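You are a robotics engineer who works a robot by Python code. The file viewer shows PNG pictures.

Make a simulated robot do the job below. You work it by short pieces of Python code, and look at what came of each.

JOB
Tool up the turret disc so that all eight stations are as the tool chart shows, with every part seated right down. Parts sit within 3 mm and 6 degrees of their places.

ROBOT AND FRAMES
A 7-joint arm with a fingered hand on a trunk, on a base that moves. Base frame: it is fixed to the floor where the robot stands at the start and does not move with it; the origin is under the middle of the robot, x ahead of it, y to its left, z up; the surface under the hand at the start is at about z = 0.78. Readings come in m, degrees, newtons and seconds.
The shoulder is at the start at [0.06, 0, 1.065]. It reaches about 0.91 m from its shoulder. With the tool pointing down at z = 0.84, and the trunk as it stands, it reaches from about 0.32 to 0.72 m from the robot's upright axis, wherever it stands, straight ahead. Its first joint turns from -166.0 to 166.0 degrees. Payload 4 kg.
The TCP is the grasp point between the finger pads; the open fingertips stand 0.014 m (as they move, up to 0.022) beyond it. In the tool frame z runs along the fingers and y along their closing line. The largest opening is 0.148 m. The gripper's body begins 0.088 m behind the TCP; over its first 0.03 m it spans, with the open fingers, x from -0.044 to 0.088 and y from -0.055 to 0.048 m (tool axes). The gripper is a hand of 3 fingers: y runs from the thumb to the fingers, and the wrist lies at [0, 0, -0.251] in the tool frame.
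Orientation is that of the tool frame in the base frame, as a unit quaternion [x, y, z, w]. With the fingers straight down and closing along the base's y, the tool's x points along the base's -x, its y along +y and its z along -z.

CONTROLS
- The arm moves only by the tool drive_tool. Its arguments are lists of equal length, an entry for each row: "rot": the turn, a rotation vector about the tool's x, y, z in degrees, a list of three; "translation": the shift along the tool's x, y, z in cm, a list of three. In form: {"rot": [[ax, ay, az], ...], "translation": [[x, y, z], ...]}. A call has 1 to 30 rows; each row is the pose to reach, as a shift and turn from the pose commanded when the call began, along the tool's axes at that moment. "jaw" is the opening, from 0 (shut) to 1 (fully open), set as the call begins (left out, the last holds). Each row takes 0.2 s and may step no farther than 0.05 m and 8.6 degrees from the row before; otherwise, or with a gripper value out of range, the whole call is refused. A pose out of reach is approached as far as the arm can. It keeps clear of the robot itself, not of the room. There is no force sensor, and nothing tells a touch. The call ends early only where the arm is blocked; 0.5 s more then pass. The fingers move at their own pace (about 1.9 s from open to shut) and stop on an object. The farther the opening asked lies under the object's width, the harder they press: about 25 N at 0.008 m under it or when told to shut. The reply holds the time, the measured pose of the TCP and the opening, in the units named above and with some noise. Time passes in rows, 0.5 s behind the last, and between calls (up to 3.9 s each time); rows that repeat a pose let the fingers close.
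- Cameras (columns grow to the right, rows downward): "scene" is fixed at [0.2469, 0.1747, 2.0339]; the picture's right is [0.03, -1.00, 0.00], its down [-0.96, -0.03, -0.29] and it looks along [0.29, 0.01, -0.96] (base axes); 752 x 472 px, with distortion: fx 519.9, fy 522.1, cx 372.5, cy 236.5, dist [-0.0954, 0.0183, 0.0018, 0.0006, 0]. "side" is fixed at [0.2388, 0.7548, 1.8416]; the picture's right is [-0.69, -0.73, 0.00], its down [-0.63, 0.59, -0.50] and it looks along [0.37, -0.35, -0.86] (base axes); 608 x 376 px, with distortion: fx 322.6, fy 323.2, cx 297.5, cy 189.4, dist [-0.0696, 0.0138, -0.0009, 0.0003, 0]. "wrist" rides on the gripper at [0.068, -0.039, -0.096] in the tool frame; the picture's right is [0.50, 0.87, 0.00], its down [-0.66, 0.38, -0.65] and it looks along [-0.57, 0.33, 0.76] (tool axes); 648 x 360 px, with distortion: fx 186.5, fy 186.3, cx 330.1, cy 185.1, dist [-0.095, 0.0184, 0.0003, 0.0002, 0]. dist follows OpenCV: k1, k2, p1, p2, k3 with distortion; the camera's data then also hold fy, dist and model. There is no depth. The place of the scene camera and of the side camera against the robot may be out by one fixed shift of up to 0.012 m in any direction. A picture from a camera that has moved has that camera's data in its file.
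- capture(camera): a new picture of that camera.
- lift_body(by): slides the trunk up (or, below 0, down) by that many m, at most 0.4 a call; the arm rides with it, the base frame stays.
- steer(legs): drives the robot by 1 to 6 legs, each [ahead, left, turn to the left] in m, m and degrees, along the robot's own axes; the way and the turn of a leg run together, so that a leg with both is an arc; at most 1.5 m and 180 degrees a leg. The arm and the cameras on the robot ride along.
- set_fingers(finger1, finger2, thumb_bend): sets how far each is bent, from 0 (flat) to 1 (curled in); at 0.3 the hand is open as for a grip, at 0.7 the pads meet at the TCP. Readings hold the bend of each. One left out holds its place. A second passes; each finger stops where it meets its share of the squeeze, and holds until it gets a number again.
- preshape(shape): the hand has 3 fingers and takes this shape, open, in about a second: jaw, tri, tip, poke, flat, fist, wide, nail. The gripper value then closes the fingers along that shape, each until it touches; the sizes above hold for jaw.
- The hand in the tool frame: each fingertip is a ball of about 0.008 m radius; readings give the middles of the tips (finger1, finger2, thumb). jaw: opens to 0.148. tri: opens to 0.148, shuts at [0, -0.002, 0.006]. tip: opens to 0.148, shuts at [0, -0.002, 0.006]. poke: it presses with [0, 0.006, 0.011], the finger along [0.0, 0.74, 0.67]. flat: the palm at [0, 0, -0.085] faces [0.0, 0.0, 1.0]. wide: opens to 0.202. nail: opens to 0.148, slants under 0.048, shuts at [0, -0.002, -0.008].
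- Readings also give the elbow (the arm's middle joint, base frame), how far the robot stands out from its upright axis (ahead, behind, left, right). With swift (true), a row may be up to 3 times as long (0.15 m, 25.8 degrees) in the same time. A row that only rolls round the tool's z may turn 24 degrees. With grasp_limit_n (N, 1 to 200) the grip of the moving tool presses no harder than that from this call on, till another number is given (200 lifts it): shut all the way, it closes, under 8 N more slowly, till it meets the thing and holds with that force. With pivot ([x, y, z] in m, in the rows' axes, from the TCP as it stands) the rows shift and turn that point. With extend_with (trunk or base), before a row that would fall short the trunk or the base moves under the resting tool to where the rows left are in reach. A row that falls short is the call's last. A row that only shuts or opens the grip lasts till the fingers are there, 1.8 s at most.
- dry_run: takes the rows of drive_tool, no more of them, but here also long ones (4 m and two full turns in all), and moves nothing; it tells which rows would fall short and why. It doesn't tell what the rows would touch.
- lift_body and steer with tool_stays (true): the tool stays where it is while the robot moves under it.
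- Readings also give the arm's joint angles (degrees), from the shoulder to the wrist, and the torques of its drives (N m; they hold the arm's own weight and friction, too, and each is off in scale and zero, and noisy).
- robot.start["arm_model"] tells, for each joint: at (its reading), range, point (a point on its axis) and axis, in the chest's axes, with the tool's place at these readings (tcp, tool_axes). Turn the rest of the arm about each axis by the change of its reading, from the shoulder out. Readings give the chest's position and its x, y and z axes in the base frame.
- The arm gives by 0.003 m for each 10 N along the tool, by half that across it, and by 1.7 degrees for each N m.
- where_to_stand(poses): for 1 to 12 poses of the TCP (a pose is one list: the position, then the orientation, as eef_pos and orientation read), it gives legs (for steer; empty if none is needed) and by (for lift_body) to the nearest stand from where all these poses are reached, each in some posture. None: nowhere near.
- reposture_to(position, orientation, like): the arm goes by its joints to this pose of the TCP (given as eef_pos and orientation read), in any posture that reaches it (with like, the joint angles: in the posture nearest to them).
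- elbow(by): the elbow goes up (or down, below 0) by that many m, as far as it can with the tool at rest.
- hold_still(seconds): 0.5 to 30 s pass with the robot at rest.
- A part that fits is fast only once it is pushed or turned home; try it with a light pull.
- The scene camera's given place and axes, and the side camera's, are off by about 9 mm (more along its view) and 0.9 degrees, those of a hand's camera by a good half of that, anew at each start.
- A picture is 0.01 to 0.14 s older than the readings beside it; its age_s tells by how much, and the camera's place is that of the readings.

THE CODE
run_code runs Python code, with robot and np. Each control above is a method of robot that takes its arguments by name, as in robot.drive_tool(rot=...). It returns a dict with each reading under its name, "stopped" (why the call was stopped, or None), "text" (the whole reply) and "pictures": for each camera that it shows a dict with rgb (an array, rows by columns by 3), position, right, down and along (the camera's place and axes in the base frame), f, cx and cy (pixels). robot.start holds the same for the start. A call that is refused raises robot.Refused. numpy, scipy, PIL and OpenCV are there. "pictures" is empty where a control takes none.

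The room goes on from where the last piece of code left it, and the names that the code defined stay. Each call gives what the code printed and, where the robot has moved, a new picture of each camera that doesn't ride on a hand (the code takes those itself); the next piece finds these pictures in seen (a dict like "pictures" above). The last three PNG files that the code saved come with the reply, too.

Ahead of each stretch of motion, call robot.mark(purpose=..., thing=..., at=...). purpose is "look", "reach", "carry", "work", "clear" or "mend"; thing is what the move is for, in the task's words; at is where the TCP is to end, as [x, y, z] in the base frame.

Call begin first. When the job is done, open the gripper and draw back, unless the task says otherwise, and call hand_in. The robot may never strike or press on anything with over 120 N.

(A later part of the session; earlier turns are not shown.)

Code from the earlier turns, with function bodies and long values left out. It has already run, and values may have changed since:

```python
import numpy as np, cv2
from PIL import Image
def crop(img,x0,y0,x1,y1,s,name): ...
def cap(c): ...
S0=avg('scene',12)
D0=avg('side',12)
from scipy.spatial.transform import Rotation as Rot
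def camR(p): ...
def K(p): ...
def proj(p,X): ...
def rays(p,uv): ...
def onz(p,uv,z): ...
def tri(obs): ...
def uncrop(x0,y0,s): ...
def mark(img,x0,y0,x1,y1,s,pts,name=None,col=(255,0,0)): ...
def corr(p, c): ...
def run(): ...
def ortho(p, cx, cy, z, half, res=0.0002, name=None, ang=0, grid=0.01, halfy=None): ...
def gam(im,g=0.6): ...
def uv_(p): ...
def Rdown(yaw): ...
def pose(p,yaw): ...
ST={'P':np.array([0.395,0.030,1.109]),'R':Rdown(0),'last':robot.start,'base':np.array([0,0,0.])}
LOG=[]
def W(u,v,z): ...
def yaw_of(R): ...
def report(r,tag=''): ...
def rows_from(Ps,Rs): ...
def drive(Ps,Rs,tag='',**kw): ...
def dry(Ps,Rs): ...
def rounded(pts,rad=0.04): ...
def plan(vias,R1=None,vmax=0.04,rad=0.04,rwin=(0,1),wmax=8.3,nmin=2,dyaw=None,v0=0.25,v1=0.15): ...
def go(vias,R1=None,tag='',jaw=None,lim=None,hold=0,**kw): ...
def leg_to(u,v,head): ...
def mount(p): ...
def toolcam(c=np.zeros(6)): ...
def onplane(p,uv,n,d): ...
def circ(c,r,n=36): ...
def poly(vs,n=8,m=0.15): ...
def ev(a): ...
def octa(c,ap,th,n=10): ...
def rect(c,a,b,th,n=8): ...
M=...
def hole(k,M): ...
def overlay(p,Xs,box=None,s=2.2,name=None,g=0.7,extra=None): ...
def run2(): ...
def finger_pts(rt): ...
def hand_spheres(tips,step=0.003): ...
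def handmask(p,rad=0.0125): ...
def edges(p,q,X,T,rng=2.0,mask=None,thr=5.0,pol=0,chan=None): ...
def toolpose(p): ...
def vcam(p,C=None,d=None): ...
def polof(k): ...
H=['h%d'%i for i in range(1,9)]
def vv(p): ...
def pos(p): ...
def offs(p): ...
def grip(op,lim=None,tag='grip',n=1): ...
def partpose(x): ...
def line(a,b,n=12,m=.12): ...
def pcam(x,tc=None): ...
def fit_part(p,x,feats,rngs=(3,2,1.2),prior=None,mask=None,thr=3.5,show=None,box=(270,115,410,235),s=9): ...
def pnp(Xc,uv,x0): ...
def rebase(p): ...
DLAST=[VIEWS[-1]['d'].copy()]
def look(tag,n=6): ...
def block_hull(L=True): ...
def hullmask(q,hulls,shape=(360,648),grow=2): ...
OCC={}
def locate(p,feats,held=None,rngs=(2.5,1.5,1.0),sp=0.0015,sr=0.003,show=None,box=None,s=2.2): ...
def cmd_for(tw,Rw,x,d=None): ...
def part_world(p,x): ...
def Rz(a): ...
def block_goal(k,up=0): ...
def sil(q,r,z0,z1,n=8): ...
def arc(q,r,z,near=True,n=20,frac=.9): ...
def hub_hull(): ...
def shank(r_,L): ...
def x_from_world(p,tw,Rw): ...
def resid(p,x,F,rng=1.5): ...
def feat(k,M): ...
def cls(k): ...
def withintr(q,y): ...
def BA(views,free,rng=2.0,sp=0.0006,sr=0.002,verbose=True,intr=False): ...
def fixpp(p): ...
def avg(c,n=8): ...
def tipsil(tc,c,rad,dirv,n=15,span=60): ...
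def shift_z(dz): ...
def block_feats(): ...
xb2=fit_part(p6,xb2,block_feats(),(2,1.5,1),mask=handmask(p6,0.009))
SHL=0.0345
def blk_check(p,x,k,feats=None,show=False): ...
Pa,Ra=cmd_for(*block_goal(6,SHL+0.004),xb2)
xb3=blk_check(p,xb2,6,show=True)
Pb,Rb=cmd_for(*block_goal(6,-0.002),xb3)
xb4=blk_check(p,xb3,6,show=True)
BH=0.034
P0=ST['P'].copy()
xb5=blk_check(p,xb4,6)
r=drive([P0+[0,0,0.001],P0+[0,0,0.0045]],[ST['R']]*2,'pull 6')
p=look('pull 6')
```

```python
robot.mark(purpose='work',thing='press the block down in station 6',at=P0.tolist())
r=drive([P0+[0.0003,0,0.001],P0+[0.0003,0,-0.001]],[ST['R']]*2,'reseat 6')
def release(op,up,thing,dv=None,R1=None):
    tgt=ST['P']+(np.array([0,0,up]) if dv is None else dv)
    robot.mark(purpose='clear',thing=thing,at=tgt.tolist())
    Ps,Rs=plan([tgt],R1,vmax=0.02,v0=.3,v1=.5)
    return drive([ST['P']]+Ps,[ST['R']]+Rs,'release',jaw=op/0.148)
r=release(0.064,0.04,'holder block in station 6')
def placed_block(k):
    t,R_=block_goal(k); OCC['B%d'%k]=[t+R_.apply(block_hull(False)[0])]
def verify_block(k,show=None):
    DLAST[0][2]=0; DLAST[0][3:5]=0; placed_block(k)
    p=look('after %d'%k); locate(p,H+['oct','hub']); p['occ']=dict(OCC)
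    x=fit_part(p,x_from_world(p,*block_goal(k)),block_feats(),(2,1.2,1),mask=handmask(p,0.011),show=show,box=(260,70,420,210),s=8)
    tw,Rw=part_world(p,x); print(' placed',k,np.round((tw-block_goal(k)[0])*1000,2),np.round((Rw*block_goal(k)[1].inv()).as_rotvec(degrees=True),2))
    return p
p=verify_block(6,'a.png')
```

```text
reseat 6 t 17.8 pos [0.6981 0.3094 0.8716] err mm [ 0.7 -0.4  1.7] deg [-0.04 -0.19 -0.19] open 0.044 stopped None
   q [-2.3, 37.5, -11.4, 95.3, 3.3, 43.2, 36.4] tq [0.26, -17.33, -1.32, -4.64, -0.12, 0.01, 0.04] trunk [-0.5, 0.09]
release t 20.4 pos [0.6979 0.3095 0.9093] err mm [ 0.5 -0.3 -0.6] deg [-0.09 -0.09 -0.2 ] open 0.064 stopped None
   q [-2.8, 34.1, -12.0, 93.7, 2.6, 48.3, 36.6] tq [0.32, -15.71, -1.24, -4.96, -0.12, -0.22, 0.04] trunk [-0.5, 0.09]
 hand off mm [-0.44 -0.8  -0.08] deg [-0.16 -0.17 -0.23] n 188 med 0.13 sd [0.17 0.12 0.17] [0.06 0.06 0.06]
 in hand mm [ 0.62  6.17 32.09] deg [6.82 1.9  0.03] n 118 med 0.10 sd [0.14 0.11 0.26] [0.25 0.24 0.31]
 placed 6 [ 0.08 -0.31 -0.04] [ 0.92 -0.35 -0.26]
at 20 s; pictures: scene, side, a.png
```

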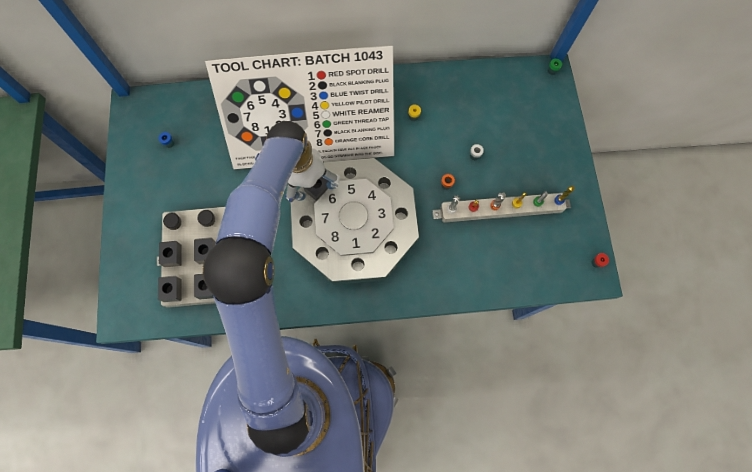

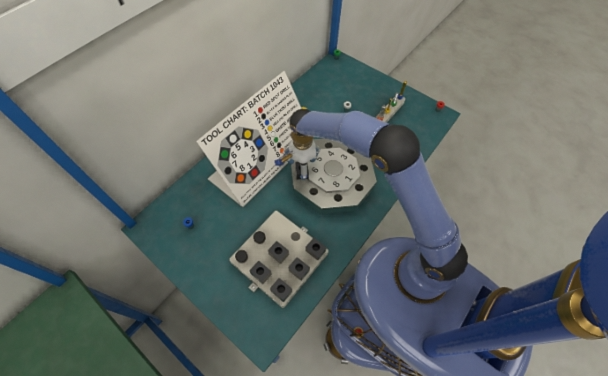

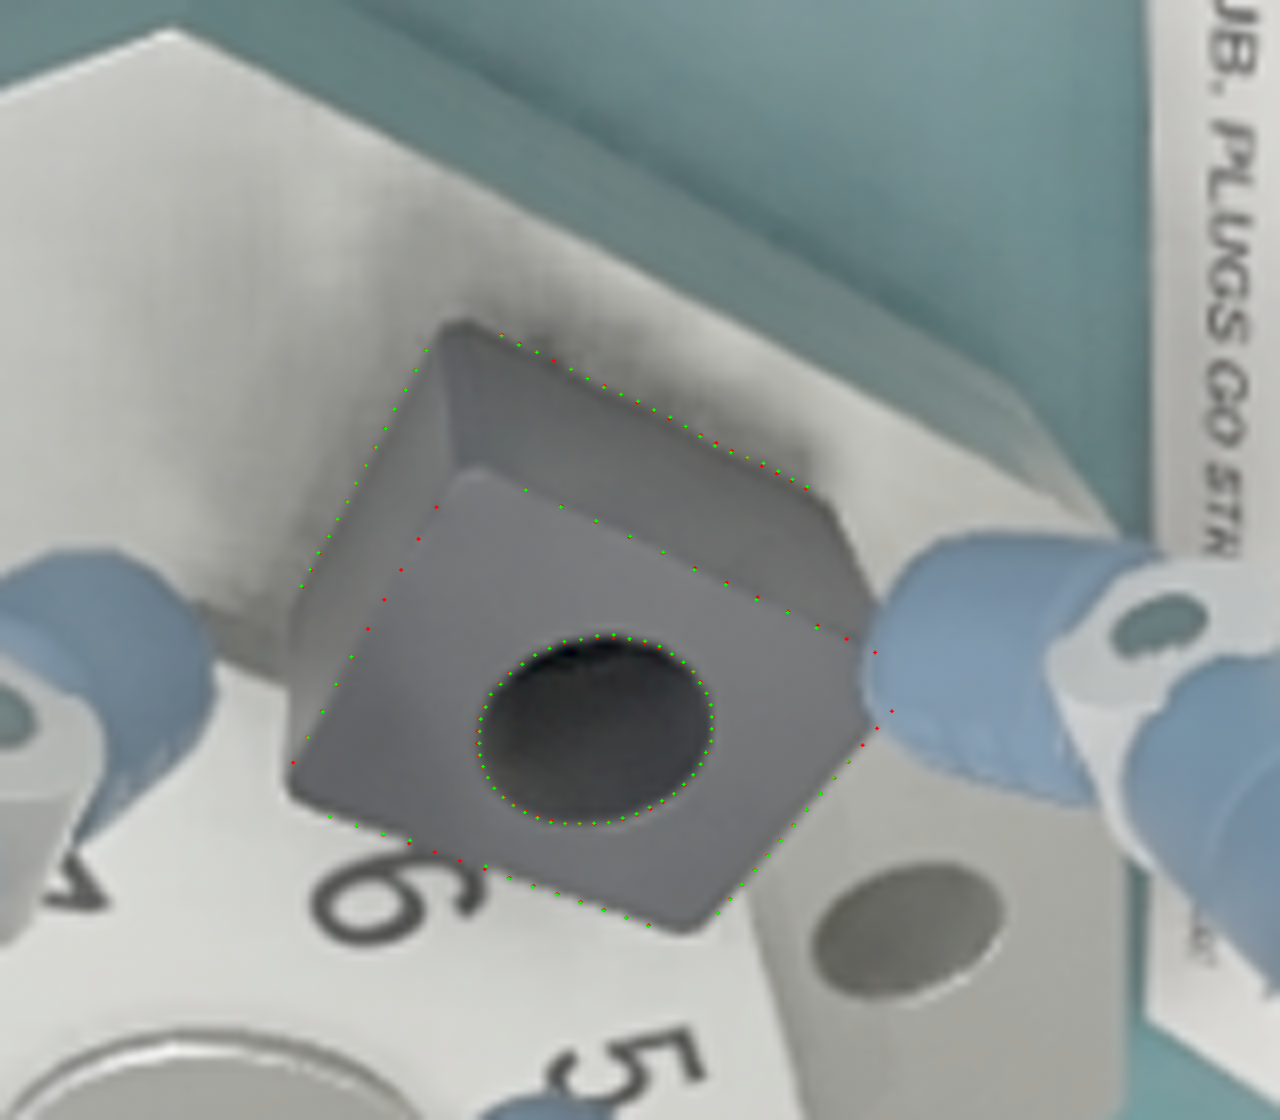

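```python
D_A=np.array([-0.0003,-0.0004,0,0,0,-0.0015])
def reach_block(b,yoff=0.001):
    R1=Rdown(M[b+'t']-90); tgt=np.array([M[b+'x'],M[b+'y'],M['bz']-0.005])-R1.apply([0,yoff,0])
    robot.mark(purpose='reach',thing='holder block in the tray',at=tgt.tolist())
    c=tgt-D_A[:3]; R1=Rot.from_rotvec(D_A[3:]).inv()*R1
    vias=[[c[0],c[1],max(ST['P'][2],0.91)],c]
    r=go(vias,R1,'to '+b,vmax=0.04,rwin=(0,.75),rad=0.06)
    DLAST[0]=D_A.copy(); p=look('pre '+b,4)
    x=fit_part(p,[0,yoff,-0.005,0,0,0],block_feats(),(3,1.5,1),mask=handmask(p,0.009))
    return x
x=reach_block('b2')
r=grip(0.045); print(r['fingertips'],r['bend'])
p=look('held b2'); x=fit_part(p,x+[0,0.001,0,0,0,0],block_feats(),(3,1.5,1),mask=handmask(p,0.009),show='a.png')
```

```text
to b2 t 23.1 pos [0.4641 0.4699 0.8468] err mm [-1.6  0.8 -2.1] deg [-0.16 -0.01 -0.03] open 0.0638 stopped None
   q [-17.4, 18.9, 3.6, 134.6, -3.0, 26.6, 23.2] tq [0.01, -10.46, -0.05, -3.04, -0.06, -0.12, 0.07] trunk [-0.5, 0.09]
 in hand mm [-0.06  1.51 -5.35] deg [0.5  0.57 0.33] n 121 med 0.11 sd [0.12 0.11 0.16] [0.22 0.19 0.25]
grip t 24.4 pos [0.464  0.4688 0.8465] err mm [-1.7 -0.3 -2.4] deg [-0.16 -0.01 -0.03] open 0.0477 stopped None
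   q [-17.3, 18.9, 3.6, 134.7, -2.9, 26.6, 23.2] tq [0.86, -11.6, -0.42, -4.63, -0.1, -0.44, -0.01] trunk [-0.5, 0.09]
[[0.0269, 0.0125, 0.0049], [-0.0272, 0.0128, 0.0049], [0.0004, -0.0289, 0.0052]] [0.58, 0.58, 0.57]
 in hand mm [ 0.21  3.5  -5.94] deg [1.5  0.11 0.47] n 101 med 0.11 sd [0.13 0.1  0.19] [0.24 0.2  0.32]
at 24 s; pictures: scene, side, a.png
```

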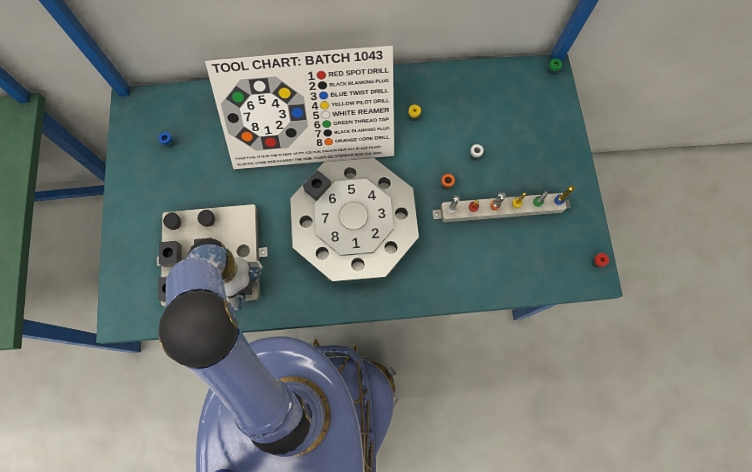

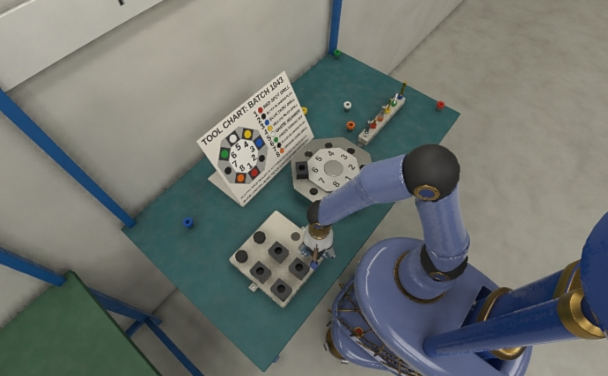

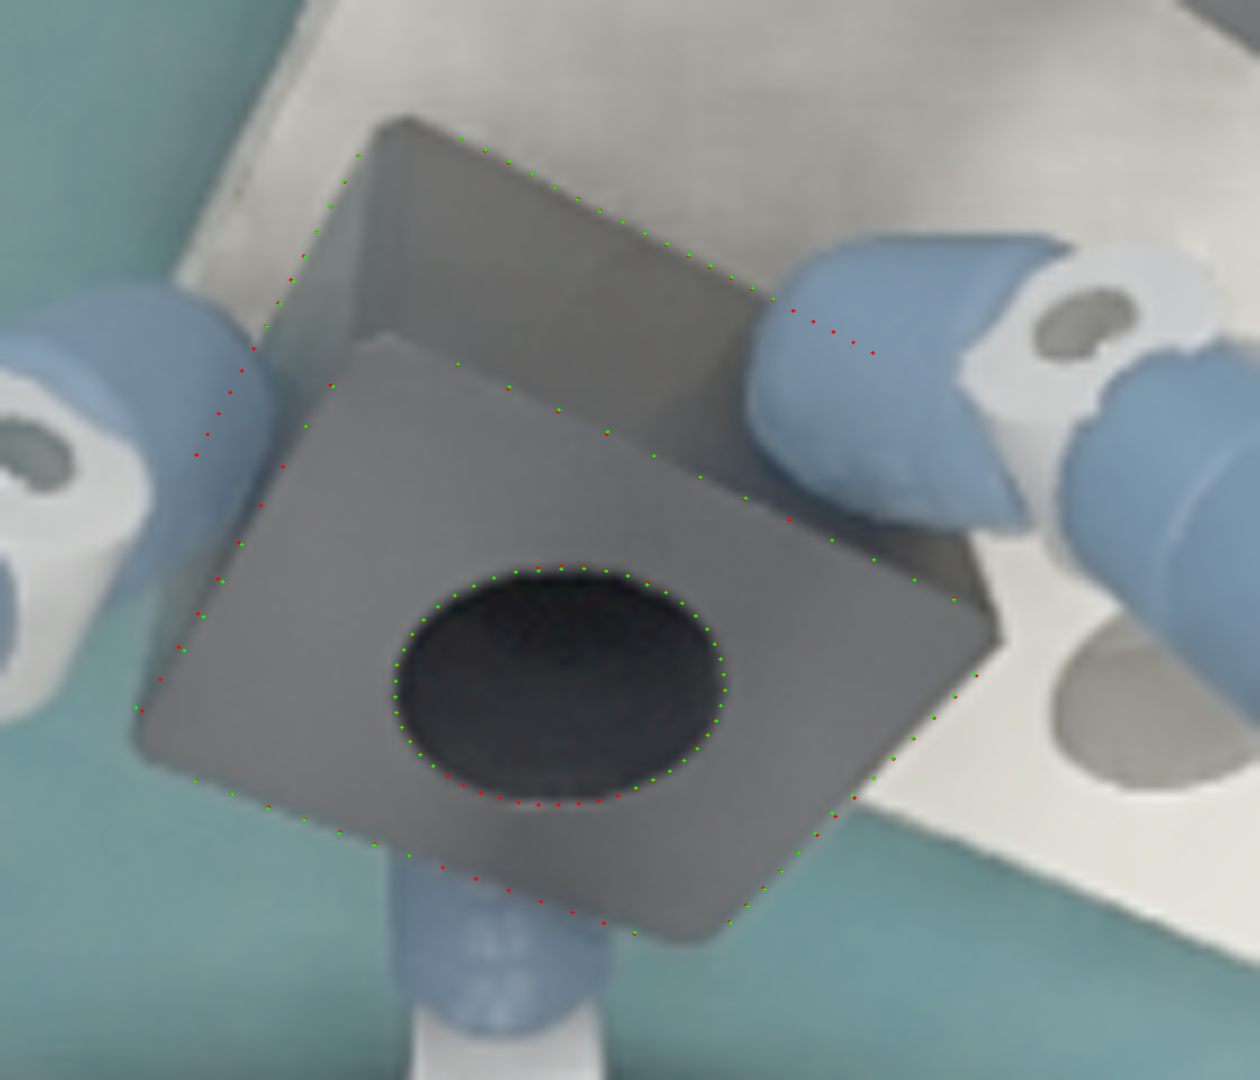

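```python
def carry_block(k,x,zc=0.957,dy=0.003,dtilt=1.5):
    xg=x+np.array([0,dy,0,np.radians(dtilt),0,0])
    DLAST[0]=D_A.copy()
    Pc,Rc=cmd_for(*block_goal(k,SHL+0.014),xg); Pe,_=cmd_for(*block_goal(k),xg)
    robot.mark(purpose='carry',thing='holder block for station %d'%k,at=Pe.tolist())
    P0=ST['P'].copy(); sh=ST['R'].apply([0,-0.0015,0])
    vias=[P0+sh+[0,0,0.012],[P0[0]+sh[0],P0[1]+sh[1],zc],[Pc[0],Pc[1],zc],Pc]
    L=np.linalg.norm(np.diff(np.array([P0]+vias),axis=0),axis=1).sum()
    r=go(vias,Rc,'over %d'%k,vmax=0.036,rwin=(0.06/L,1-0.02/L),rad=[0.005,0.05,0.04],v0=.15)
    p=look('over %d'%k,8); print(r['fingertips'])
    best=None
    for dy_,dt in ((0,0),(0.002,1.5),(0.004,3),(0.006,4.5)):
        xx=x+np.array([0,dy_,0,np.radians(dt),0,0]); q=pcam(xx); sc=0
        for X,T,pol in block_feats().values():
            I,Q,N=edges(p,q,X,T,1.5,handmask(p,0.009),thr=5,pol=pol); sc+=len(I)
        if best is None or sc>best[0]: best=(sc,xx)
    return blk_check(p,best[1],k,show=True)
x=carry_block(4,x)
```

```text
over 4 t 28.5 pos [0.7199 0.1371 0.9214] err mm [-1.3 -0.3  0.5] deg [ 0.36 -0.19  0.06] open 0.0461 stopped None
   q [26.5, 43.9, -1.3, 72.5, 4.5, 62.7, -75.1] tq [0.14, -17.93, -0.53, -5.85, -0.07, -0.08, 0.09] trunk [-0.5, 0.09]
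[[0.0264, 0.0143, 0.005], [-0.0256, 0.0155, 0.0065], [0.0004, -0.0295, 0.0062]]
 in hand mm [-0.46  6.34 -3.44] deg [-5.57 -5.19  5.44] n 16 med 0.14 sd [0.52 0.53 0.62] [0.88 1.27 1.1 ]
 hand off mm [ 0.08 -1.25  0.3 ] deg [ 0.28 -0.06  0.04] n 112 med 0.12 sd [0.19 0.16 0.18] [0.08 0.12 0.06]
 tip-hole [12.23  2.87 12.89] top-goal [ 0.88 -1.3  46.32] deg [ 3.92 -9.38 -5.  ]
at 28 s; pictures: scene, side, a.png, b.png
```

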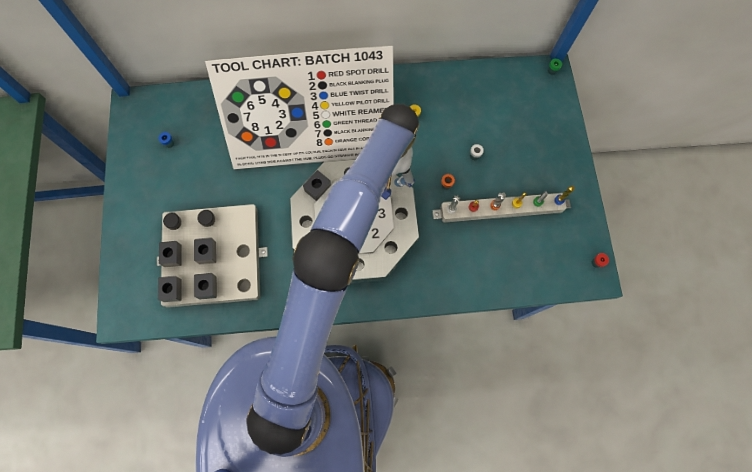

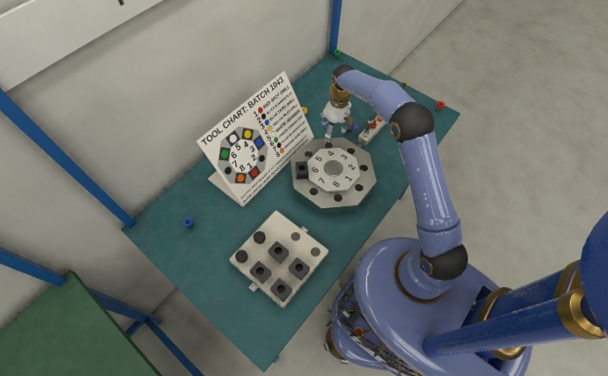

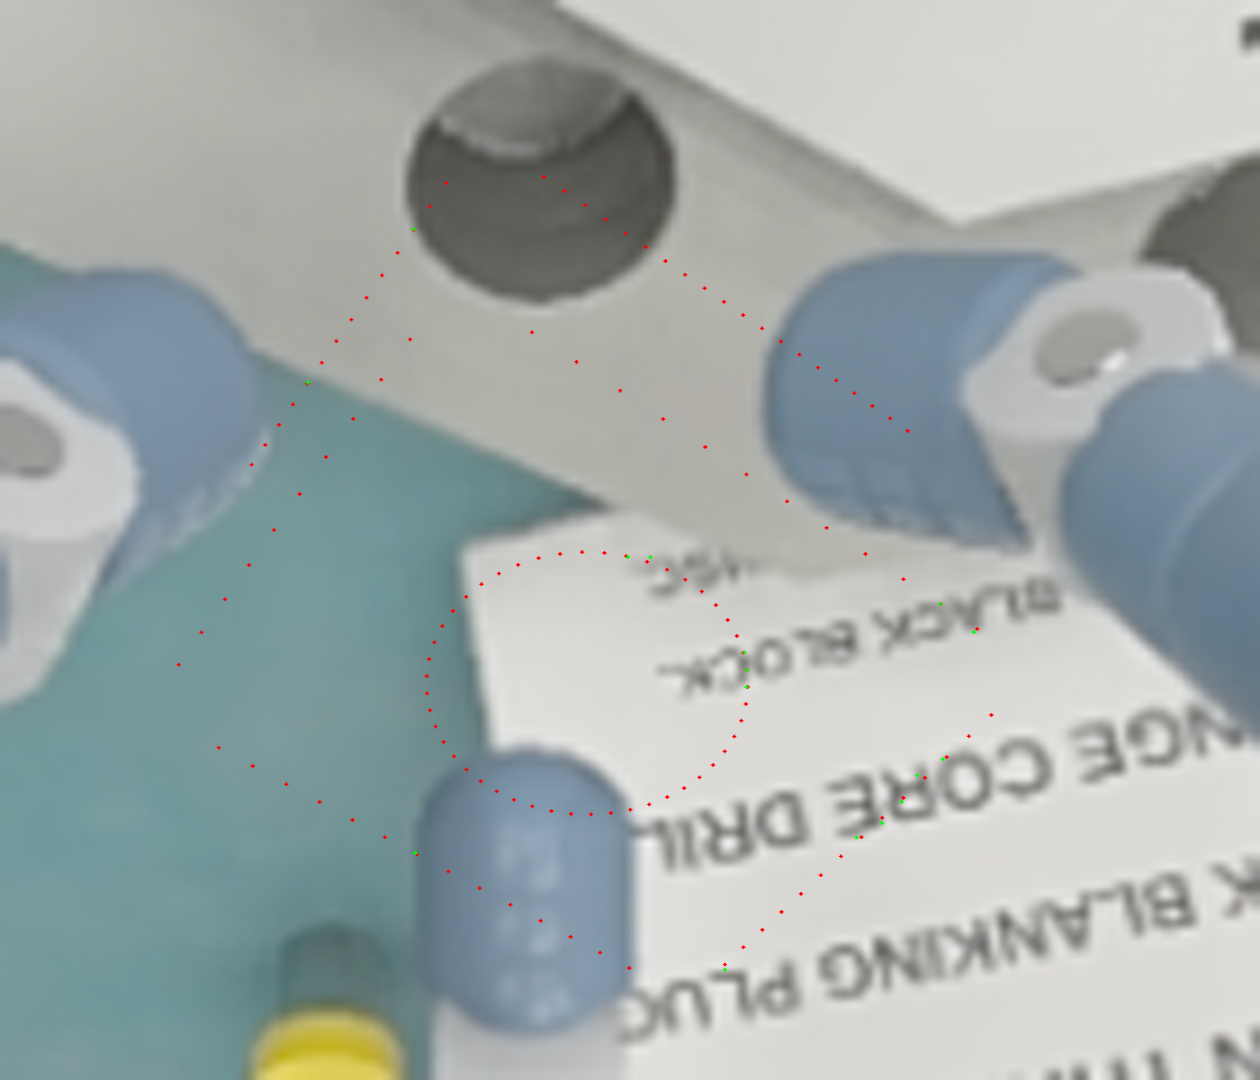

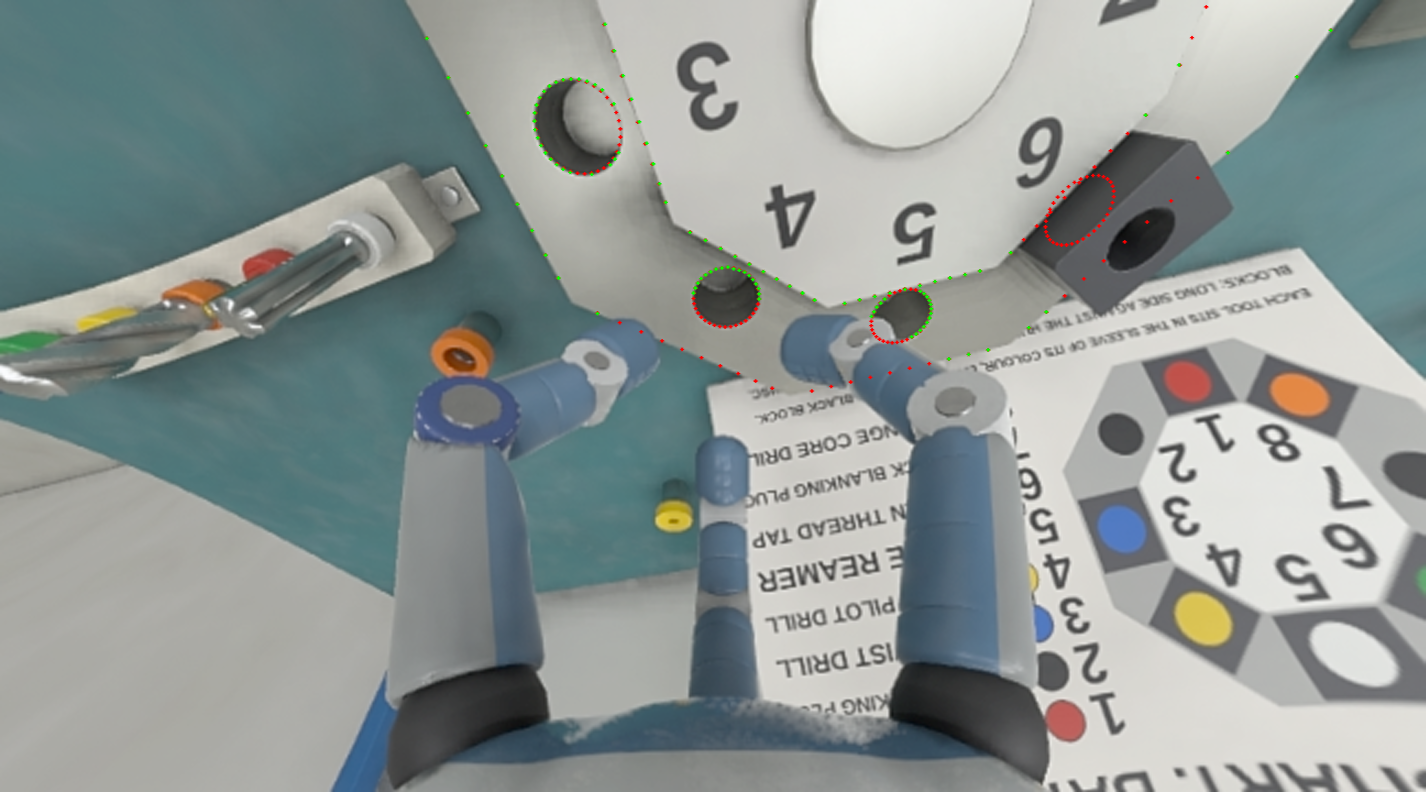

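```python
S1=avg('scene',8); D1=avg('side',8)
crop(gam(S1['rgb'],.8),90,130,460,472,3.6,'a.png')
crop(gam(D1['rgb'],.8),200,100,520,376,4.4,'b.png')
df=np.abs(S1['rgb'].astype(int)-S0['rgb'].astype(int)).sum(2).clip(0,255).astype(np.uint8)
Image.fromarray(cv2.resize(df,None,fx=2,fy=2)).save('c.png')
```

```text
at 28 s; pictures: a.png, b.png, c.png
```

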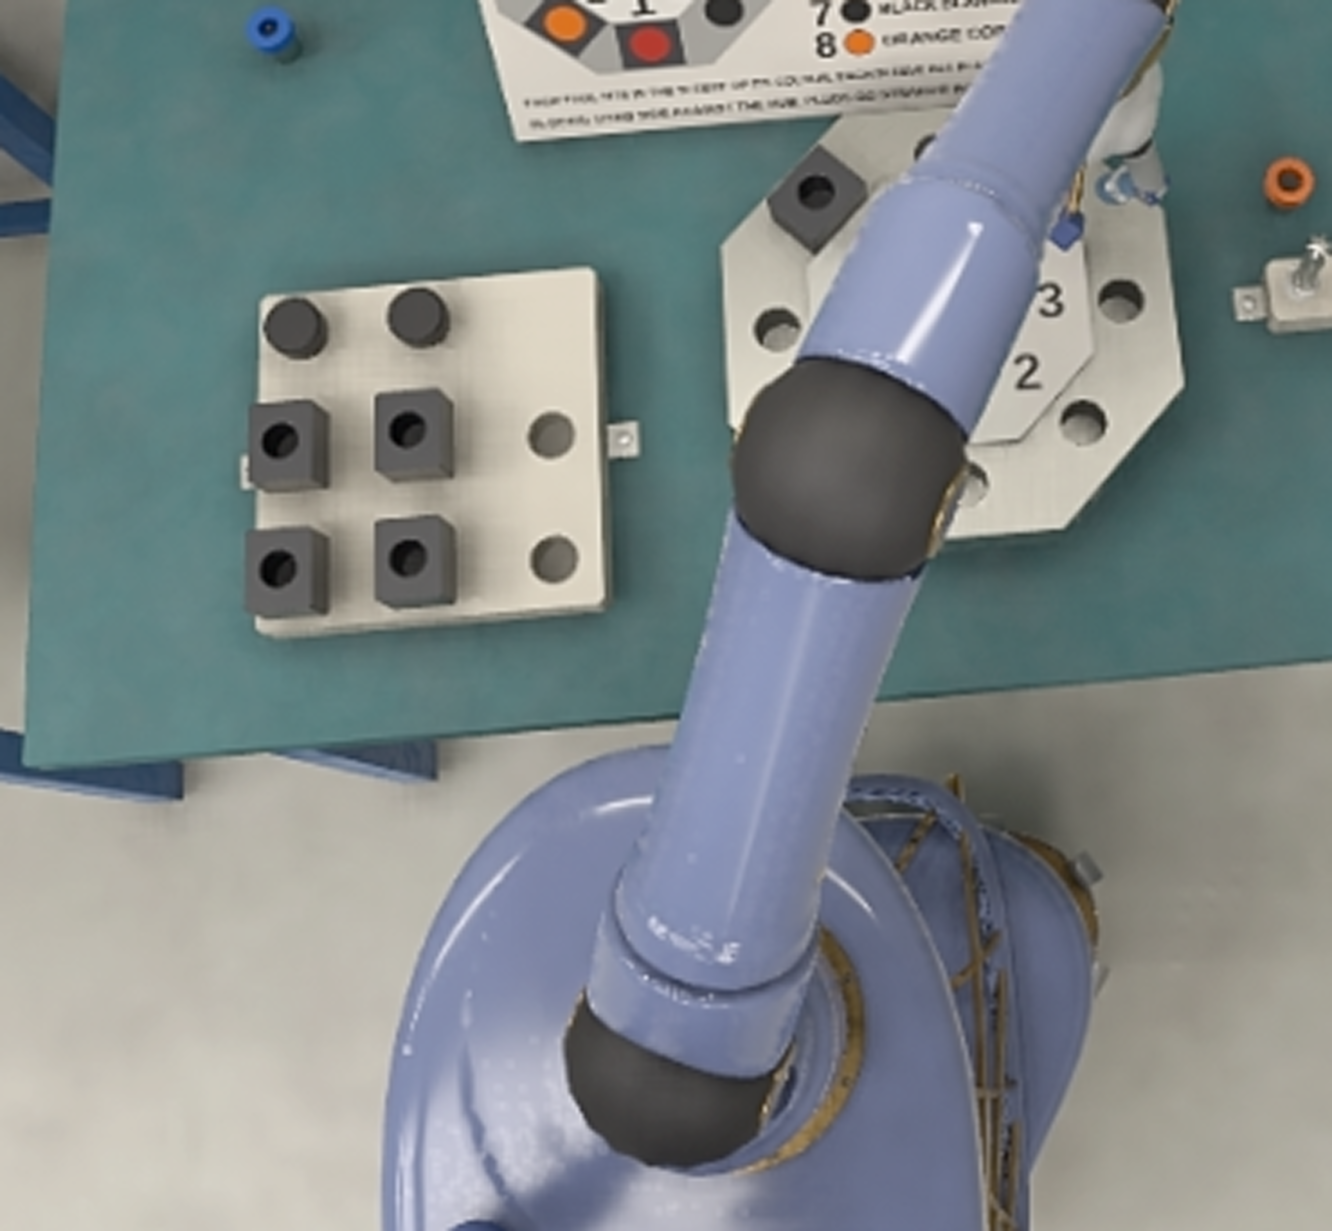

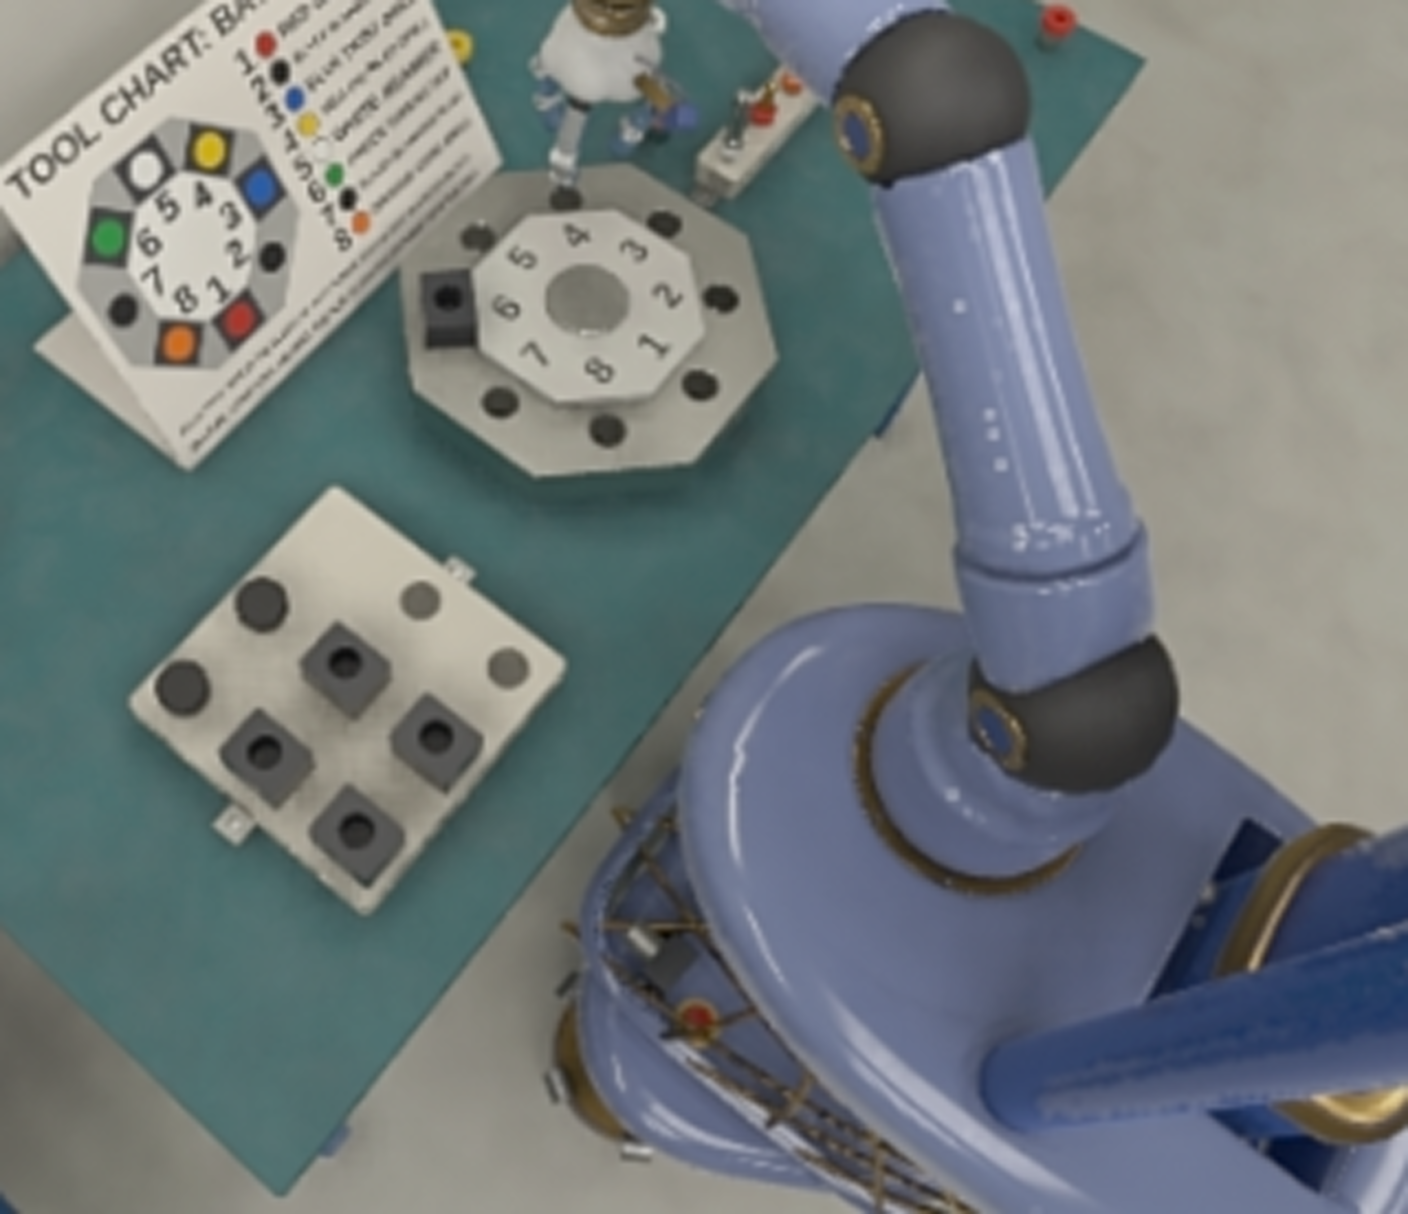

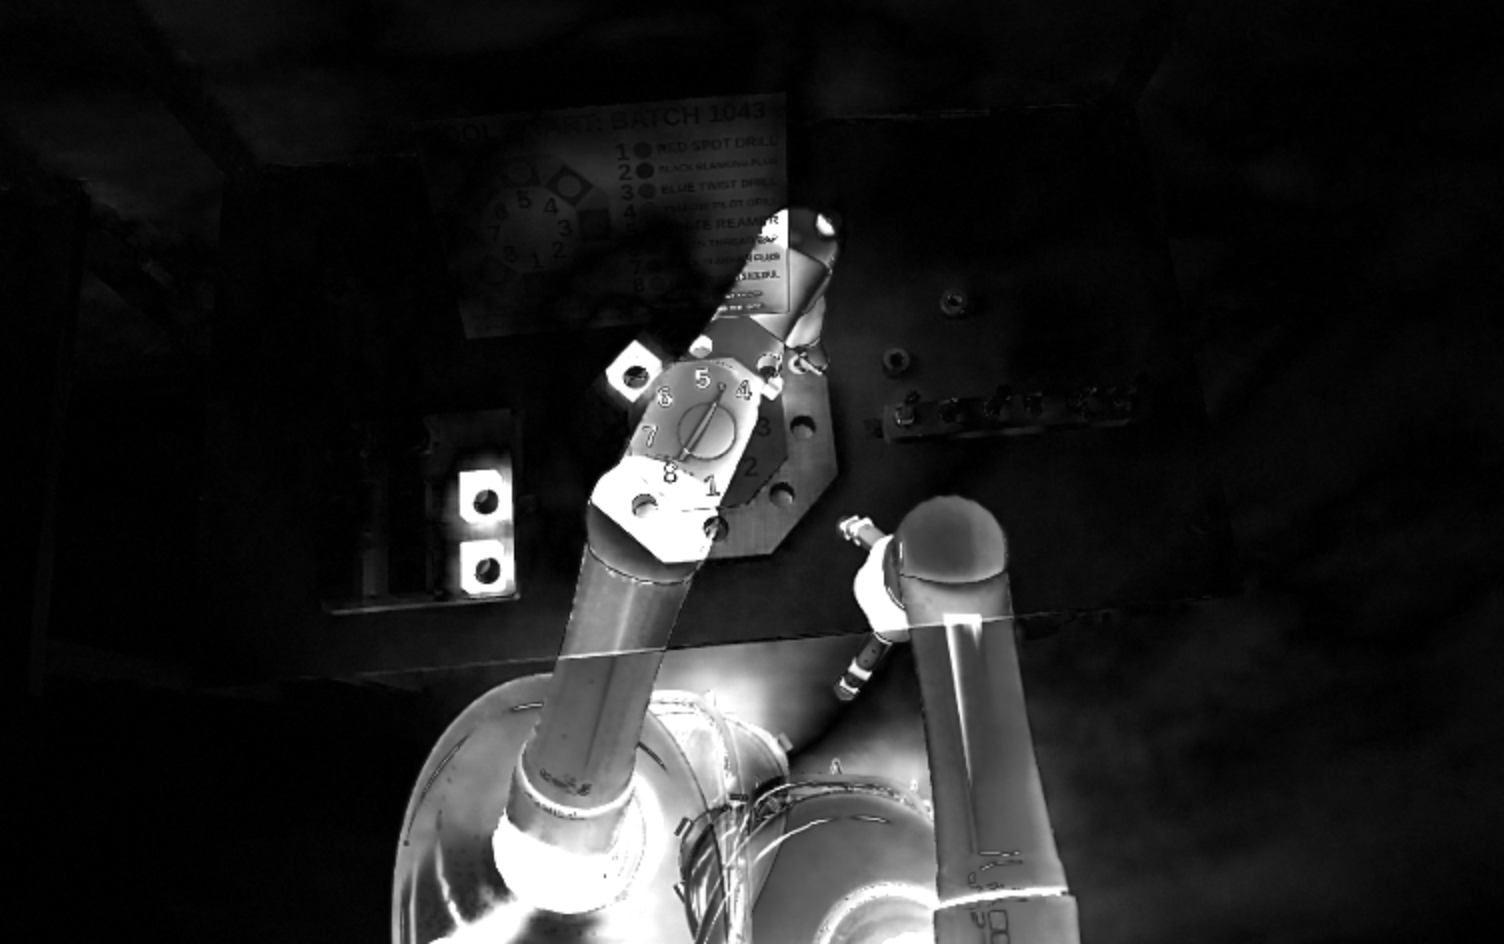

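```python
D1=avg('side',16)
crop(gam(D1['rgb'],.7),315,270,405,370,13,'a.png')
crop(gam(D0['rgb'],.7),380,230,470,330,13,'b.png')
Dq=vcam(D0); Sq=vcam(S0)
def inbase(X):
    b=ST['base']; X=np.atleast_2d(X); return Rz(-b[2]).apply(X-[b[0],b[1],0])
for z in (0.15,0.2,0.25,0.3): print(z,inbase(onz(Dq,[(353,317),(346,313.5),(358,331)],z)))
print(LOG[-1]['r'])
```

```text
0.15 [[0.1227 0.0596 0.15  ]
 [0.1594 0.0679 0.15  ]
 [0.0661 0.0977 0.15  ]]
0.2 [[0.1244 0.0703 0.2   ]
 [0.16   0.0784 0.2   ]
 [0.0695 0.1073 0.2   ]]
0.25 [[0.126  0.0811 0.25  ]
 [0.1605 0.089  0.25  ]
 [0.0728 0.1169 0.25  ]]
0.3 [[0.1276 0.0919 0.3   ]
 [0.161  0.0995 0.3   ]
 [0.0761 0.1265 0.3   ]]
{'stopped': None, 'text': "time: 28.5\neef_pos: [0.7199, 0.1371, 0.9214]\norientation: [0.32, 0.947, 0.028, 0.01]\nopening: 0.0461\nshape: jaw\nbend: [0.58, 0.58, 0.58]\nfingertips: [[0.0264, 0.0143, 0.005], [-0.0256, 0.0155, 0.0065], [0.0004, -0.0295, 0.0062]]\njoint angles: [26.5, 43.9, -1.3, 72.5, 4.5, 62.7, -75.1]\njoint torques: [0.14, -17.93, -0.53, -5.85, -0.07, -0.08, 0.09]\nelbow: [0.4242, 0.2334, 1.2803]\njoints allow a turn about the tool's z of: [270.0, -130.0]\ntrunk travel left (down, up): [-0.5, 0.09]\nrobot x, y, heading: [0.1228, 0.3147, 6.8]\nstands out: [0.641, 0.324, 0.328, 0.325]\nchest position: [0.1233, 0.3128, 1.0647]\nchest axes: [[0.9926, 0.1213, -0.0001], [-0.1213, 0.9926, 0.0], [0.0001, 0.0, 1.0]]", 'time': 28.5, 'eef_pos': [0.7199, 0.1371, 0.9214], 'orientation': [0.32, 0.947, 0.028, 0.01], 'opening': 0.0461, 'shape': 'jaw', 'bend': [0.58, 0.58, 0.58], 'fingertips': [[0.0264, 0.0143, 0.005], [-0.0256, 0.0155, 0.0065], [0.0004, -0.0295, 0.0062]], 'joint angles': [26.5, 43.9, -1.3, 72.5, 4.5, 62.7, -75.1], 'joint torques': [0.14, -17.93, -0.53, -5.85, -0.07, -0.08, 0.09], 'elbow':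 [0.4242, 0.2334, 1.2803], "joints allow a turn about the tool's z of": [270.0, -130.0], 'trunk travel left (down, up)': [-0.5, 0.09], 'robot x, y, heading': [0.1228, 0.3147, 6.8], 'stands out': [0.641, 0.324, 0.328, 0.325], 'chest position': [0.1233, 0.3128, 1.0647], 'chest axes': [[0.9926, 0.1213, -0.0001], [-0.1213, 0.9926, 0.0], [0.0001, 0.0, 1.0]]}
at 28 s; pictures: a.png, b.png
```

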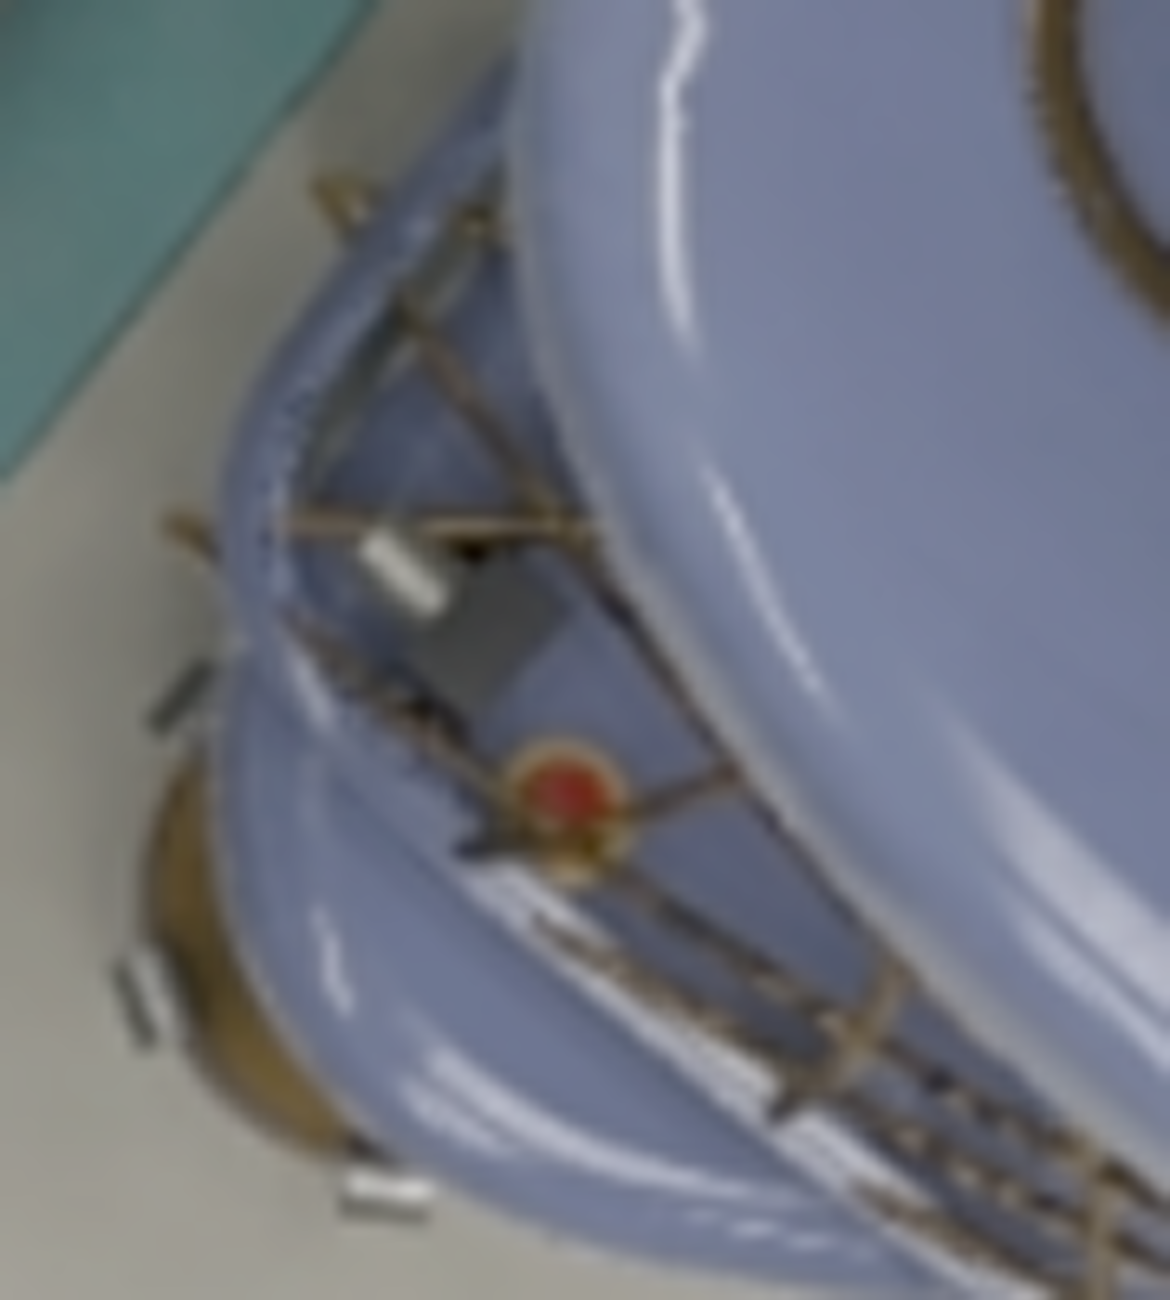

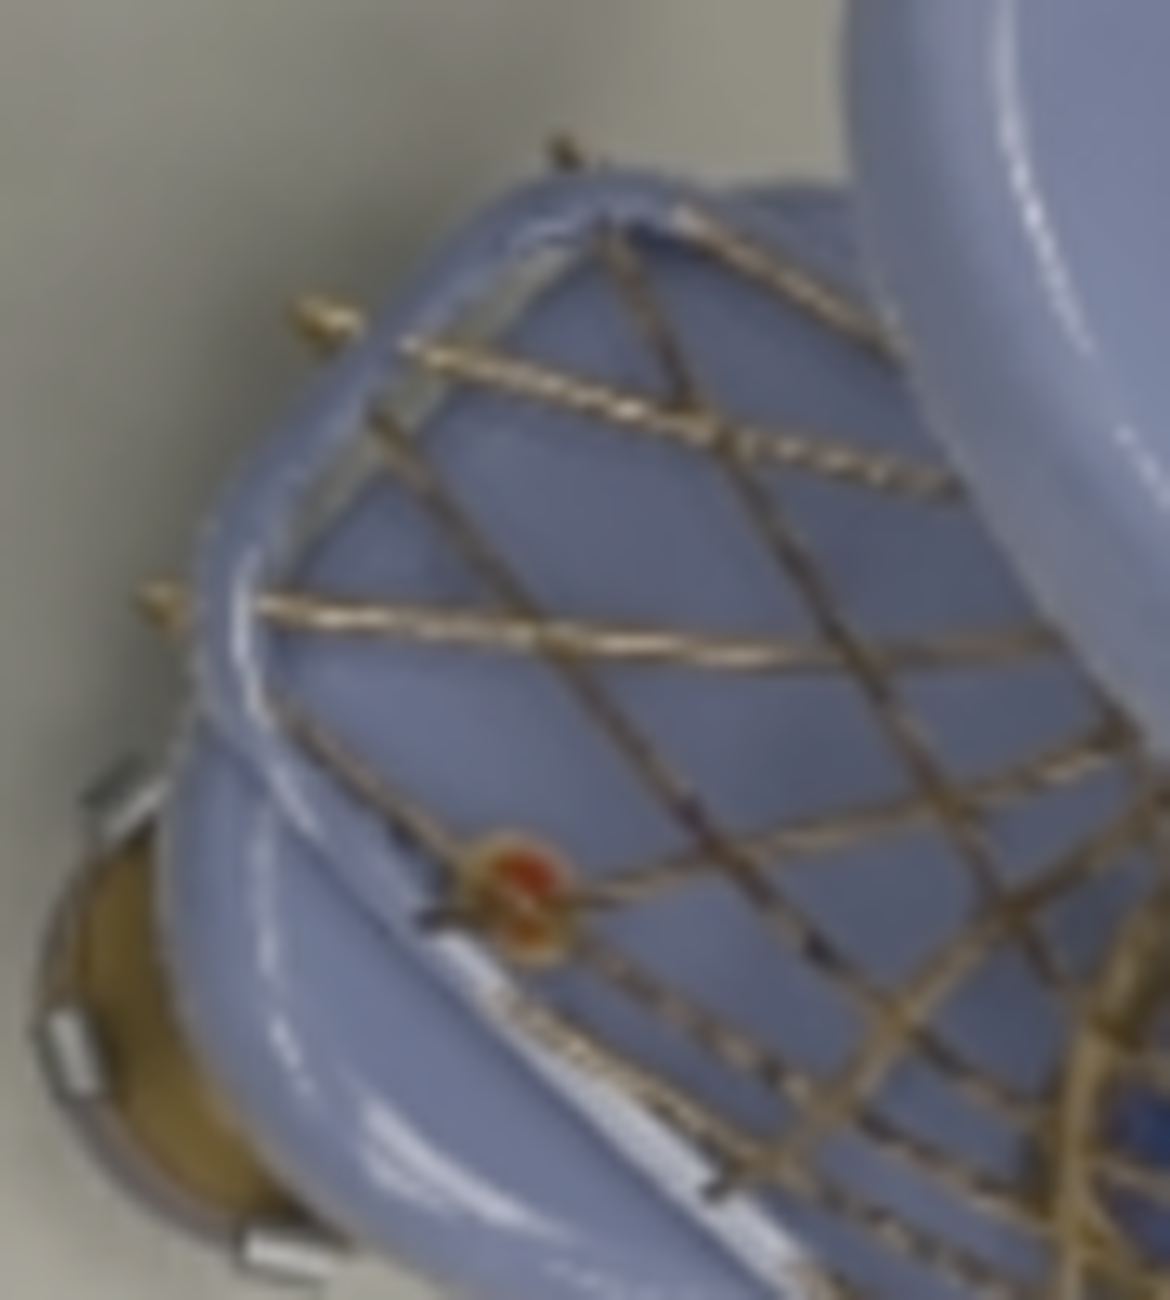

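```python
def fromb(p):
    b=ST['base']; return Rz(b[2]).apply(p)+[b[0],b[1],0]
def Rdir(zdir,roll):
    z=np.array(zdir,float); z/=np.linalg.norm(z); base=Rdown(roll); ax=np.cross([0,0,-1.],z); s_=np.linalg.norm(ax)
    return (Rot.from_rotvec(ax/s_*np.arctan2(s_,-z[2])) if s_>1e-9 else Rot.identity())*base
def tryp(pb,zdir,roll,short=True):
    P_=fromb(pb); R_=Rz(ST['base'][2])*Rdir(zdir,roll)
    try: t=dry([P_],[R_])
    except Exception as e: t=str(e)
    return t
for zd in ([0,0,-1],[-.5,0,-.87],[-.7,0,-.7],[-.5,-.5,-.7],[0,-.7,-.7]):
    print(zd,tryp([0.13,0.085,0.30],zd,-90)); print()
```

```text
[0, 0, -1] would fall short: row 1 (row 1: joint 2 at its end (1 is at the shoulder); short by 0.055 m and 3.0 degrees; the last pose is in reach with the trunk moved by -0.05 m; with extend_with the robot looks for a place from which the rows are in reach)
fingertips at the last pose, as now bent (base frame): [[0.253, 0.442, 0.295], [0.259, 0.391, 0.294], [0.211, 0.411, 0.294]]

[-0.5, 0, -0.87] would fall short: row 1 (row 1: joint 2 at its end (1 is at the shoulder); short by 0.042 m and 3.0 degrees; the last pose is in reach with the trunk moved by -0.05 m; with extend_with the robot looks for a place from which the rows are in reach)
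fingertips at the last pose, as now bent (base frame): [[0.248, 0.442, 0.288], [0.254, 0.39, 0.287], [0.212, 0.411, 0.31]]

[-0.7, 0, -0.7] would fall short: row 1 (row 1: joint 2 at its end (1 is at the shoulder); short by 0.076 m and 6.0 degrees; the last pose is in reach with the trunk moved by -0.1 m; with extend_with the robot looks for a place from which the rows are in reach)
fingertips at the last pose, as now bent (base frame): [[0.245, 0.441, 0.286], [0.251, 0.389, 0.285], [0.216, 0.411, 0.317]]

[-0.5, -0.5, -0.7] would fall short: row 1 (row 1: joint 2 at its end (1 is at the shoulder); short by 0.085 m and 7.0 degrees; the last pose is in reach with the trunk moved by -0.1 m; with extend_with the robot looks for a place from which the rows are in reach)
fingertips at the last pose, as now bent (base frame): [[0.245, 0.433, 0.276], [0.258, 0.389, 0.301], [0.213, 0.412, 0.311]]

[0, -0.7, -0.7] would fall short: row 1 (row 1: the arm would meet the robot's body; short by 0.097 m and 8.0 degrees; the last pose is in reach with the trunk moved by -0.1 m; with extend_with the robot looks for a place from which the rows are in reach)
fingertips at the last pose, as now bent (base frame): [[0.254, 0.431, 0.278], [0.259, 0.394, 0.314], [0.212, 0.407, 0.296]]
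at 28 s; pictures: scene, side
```

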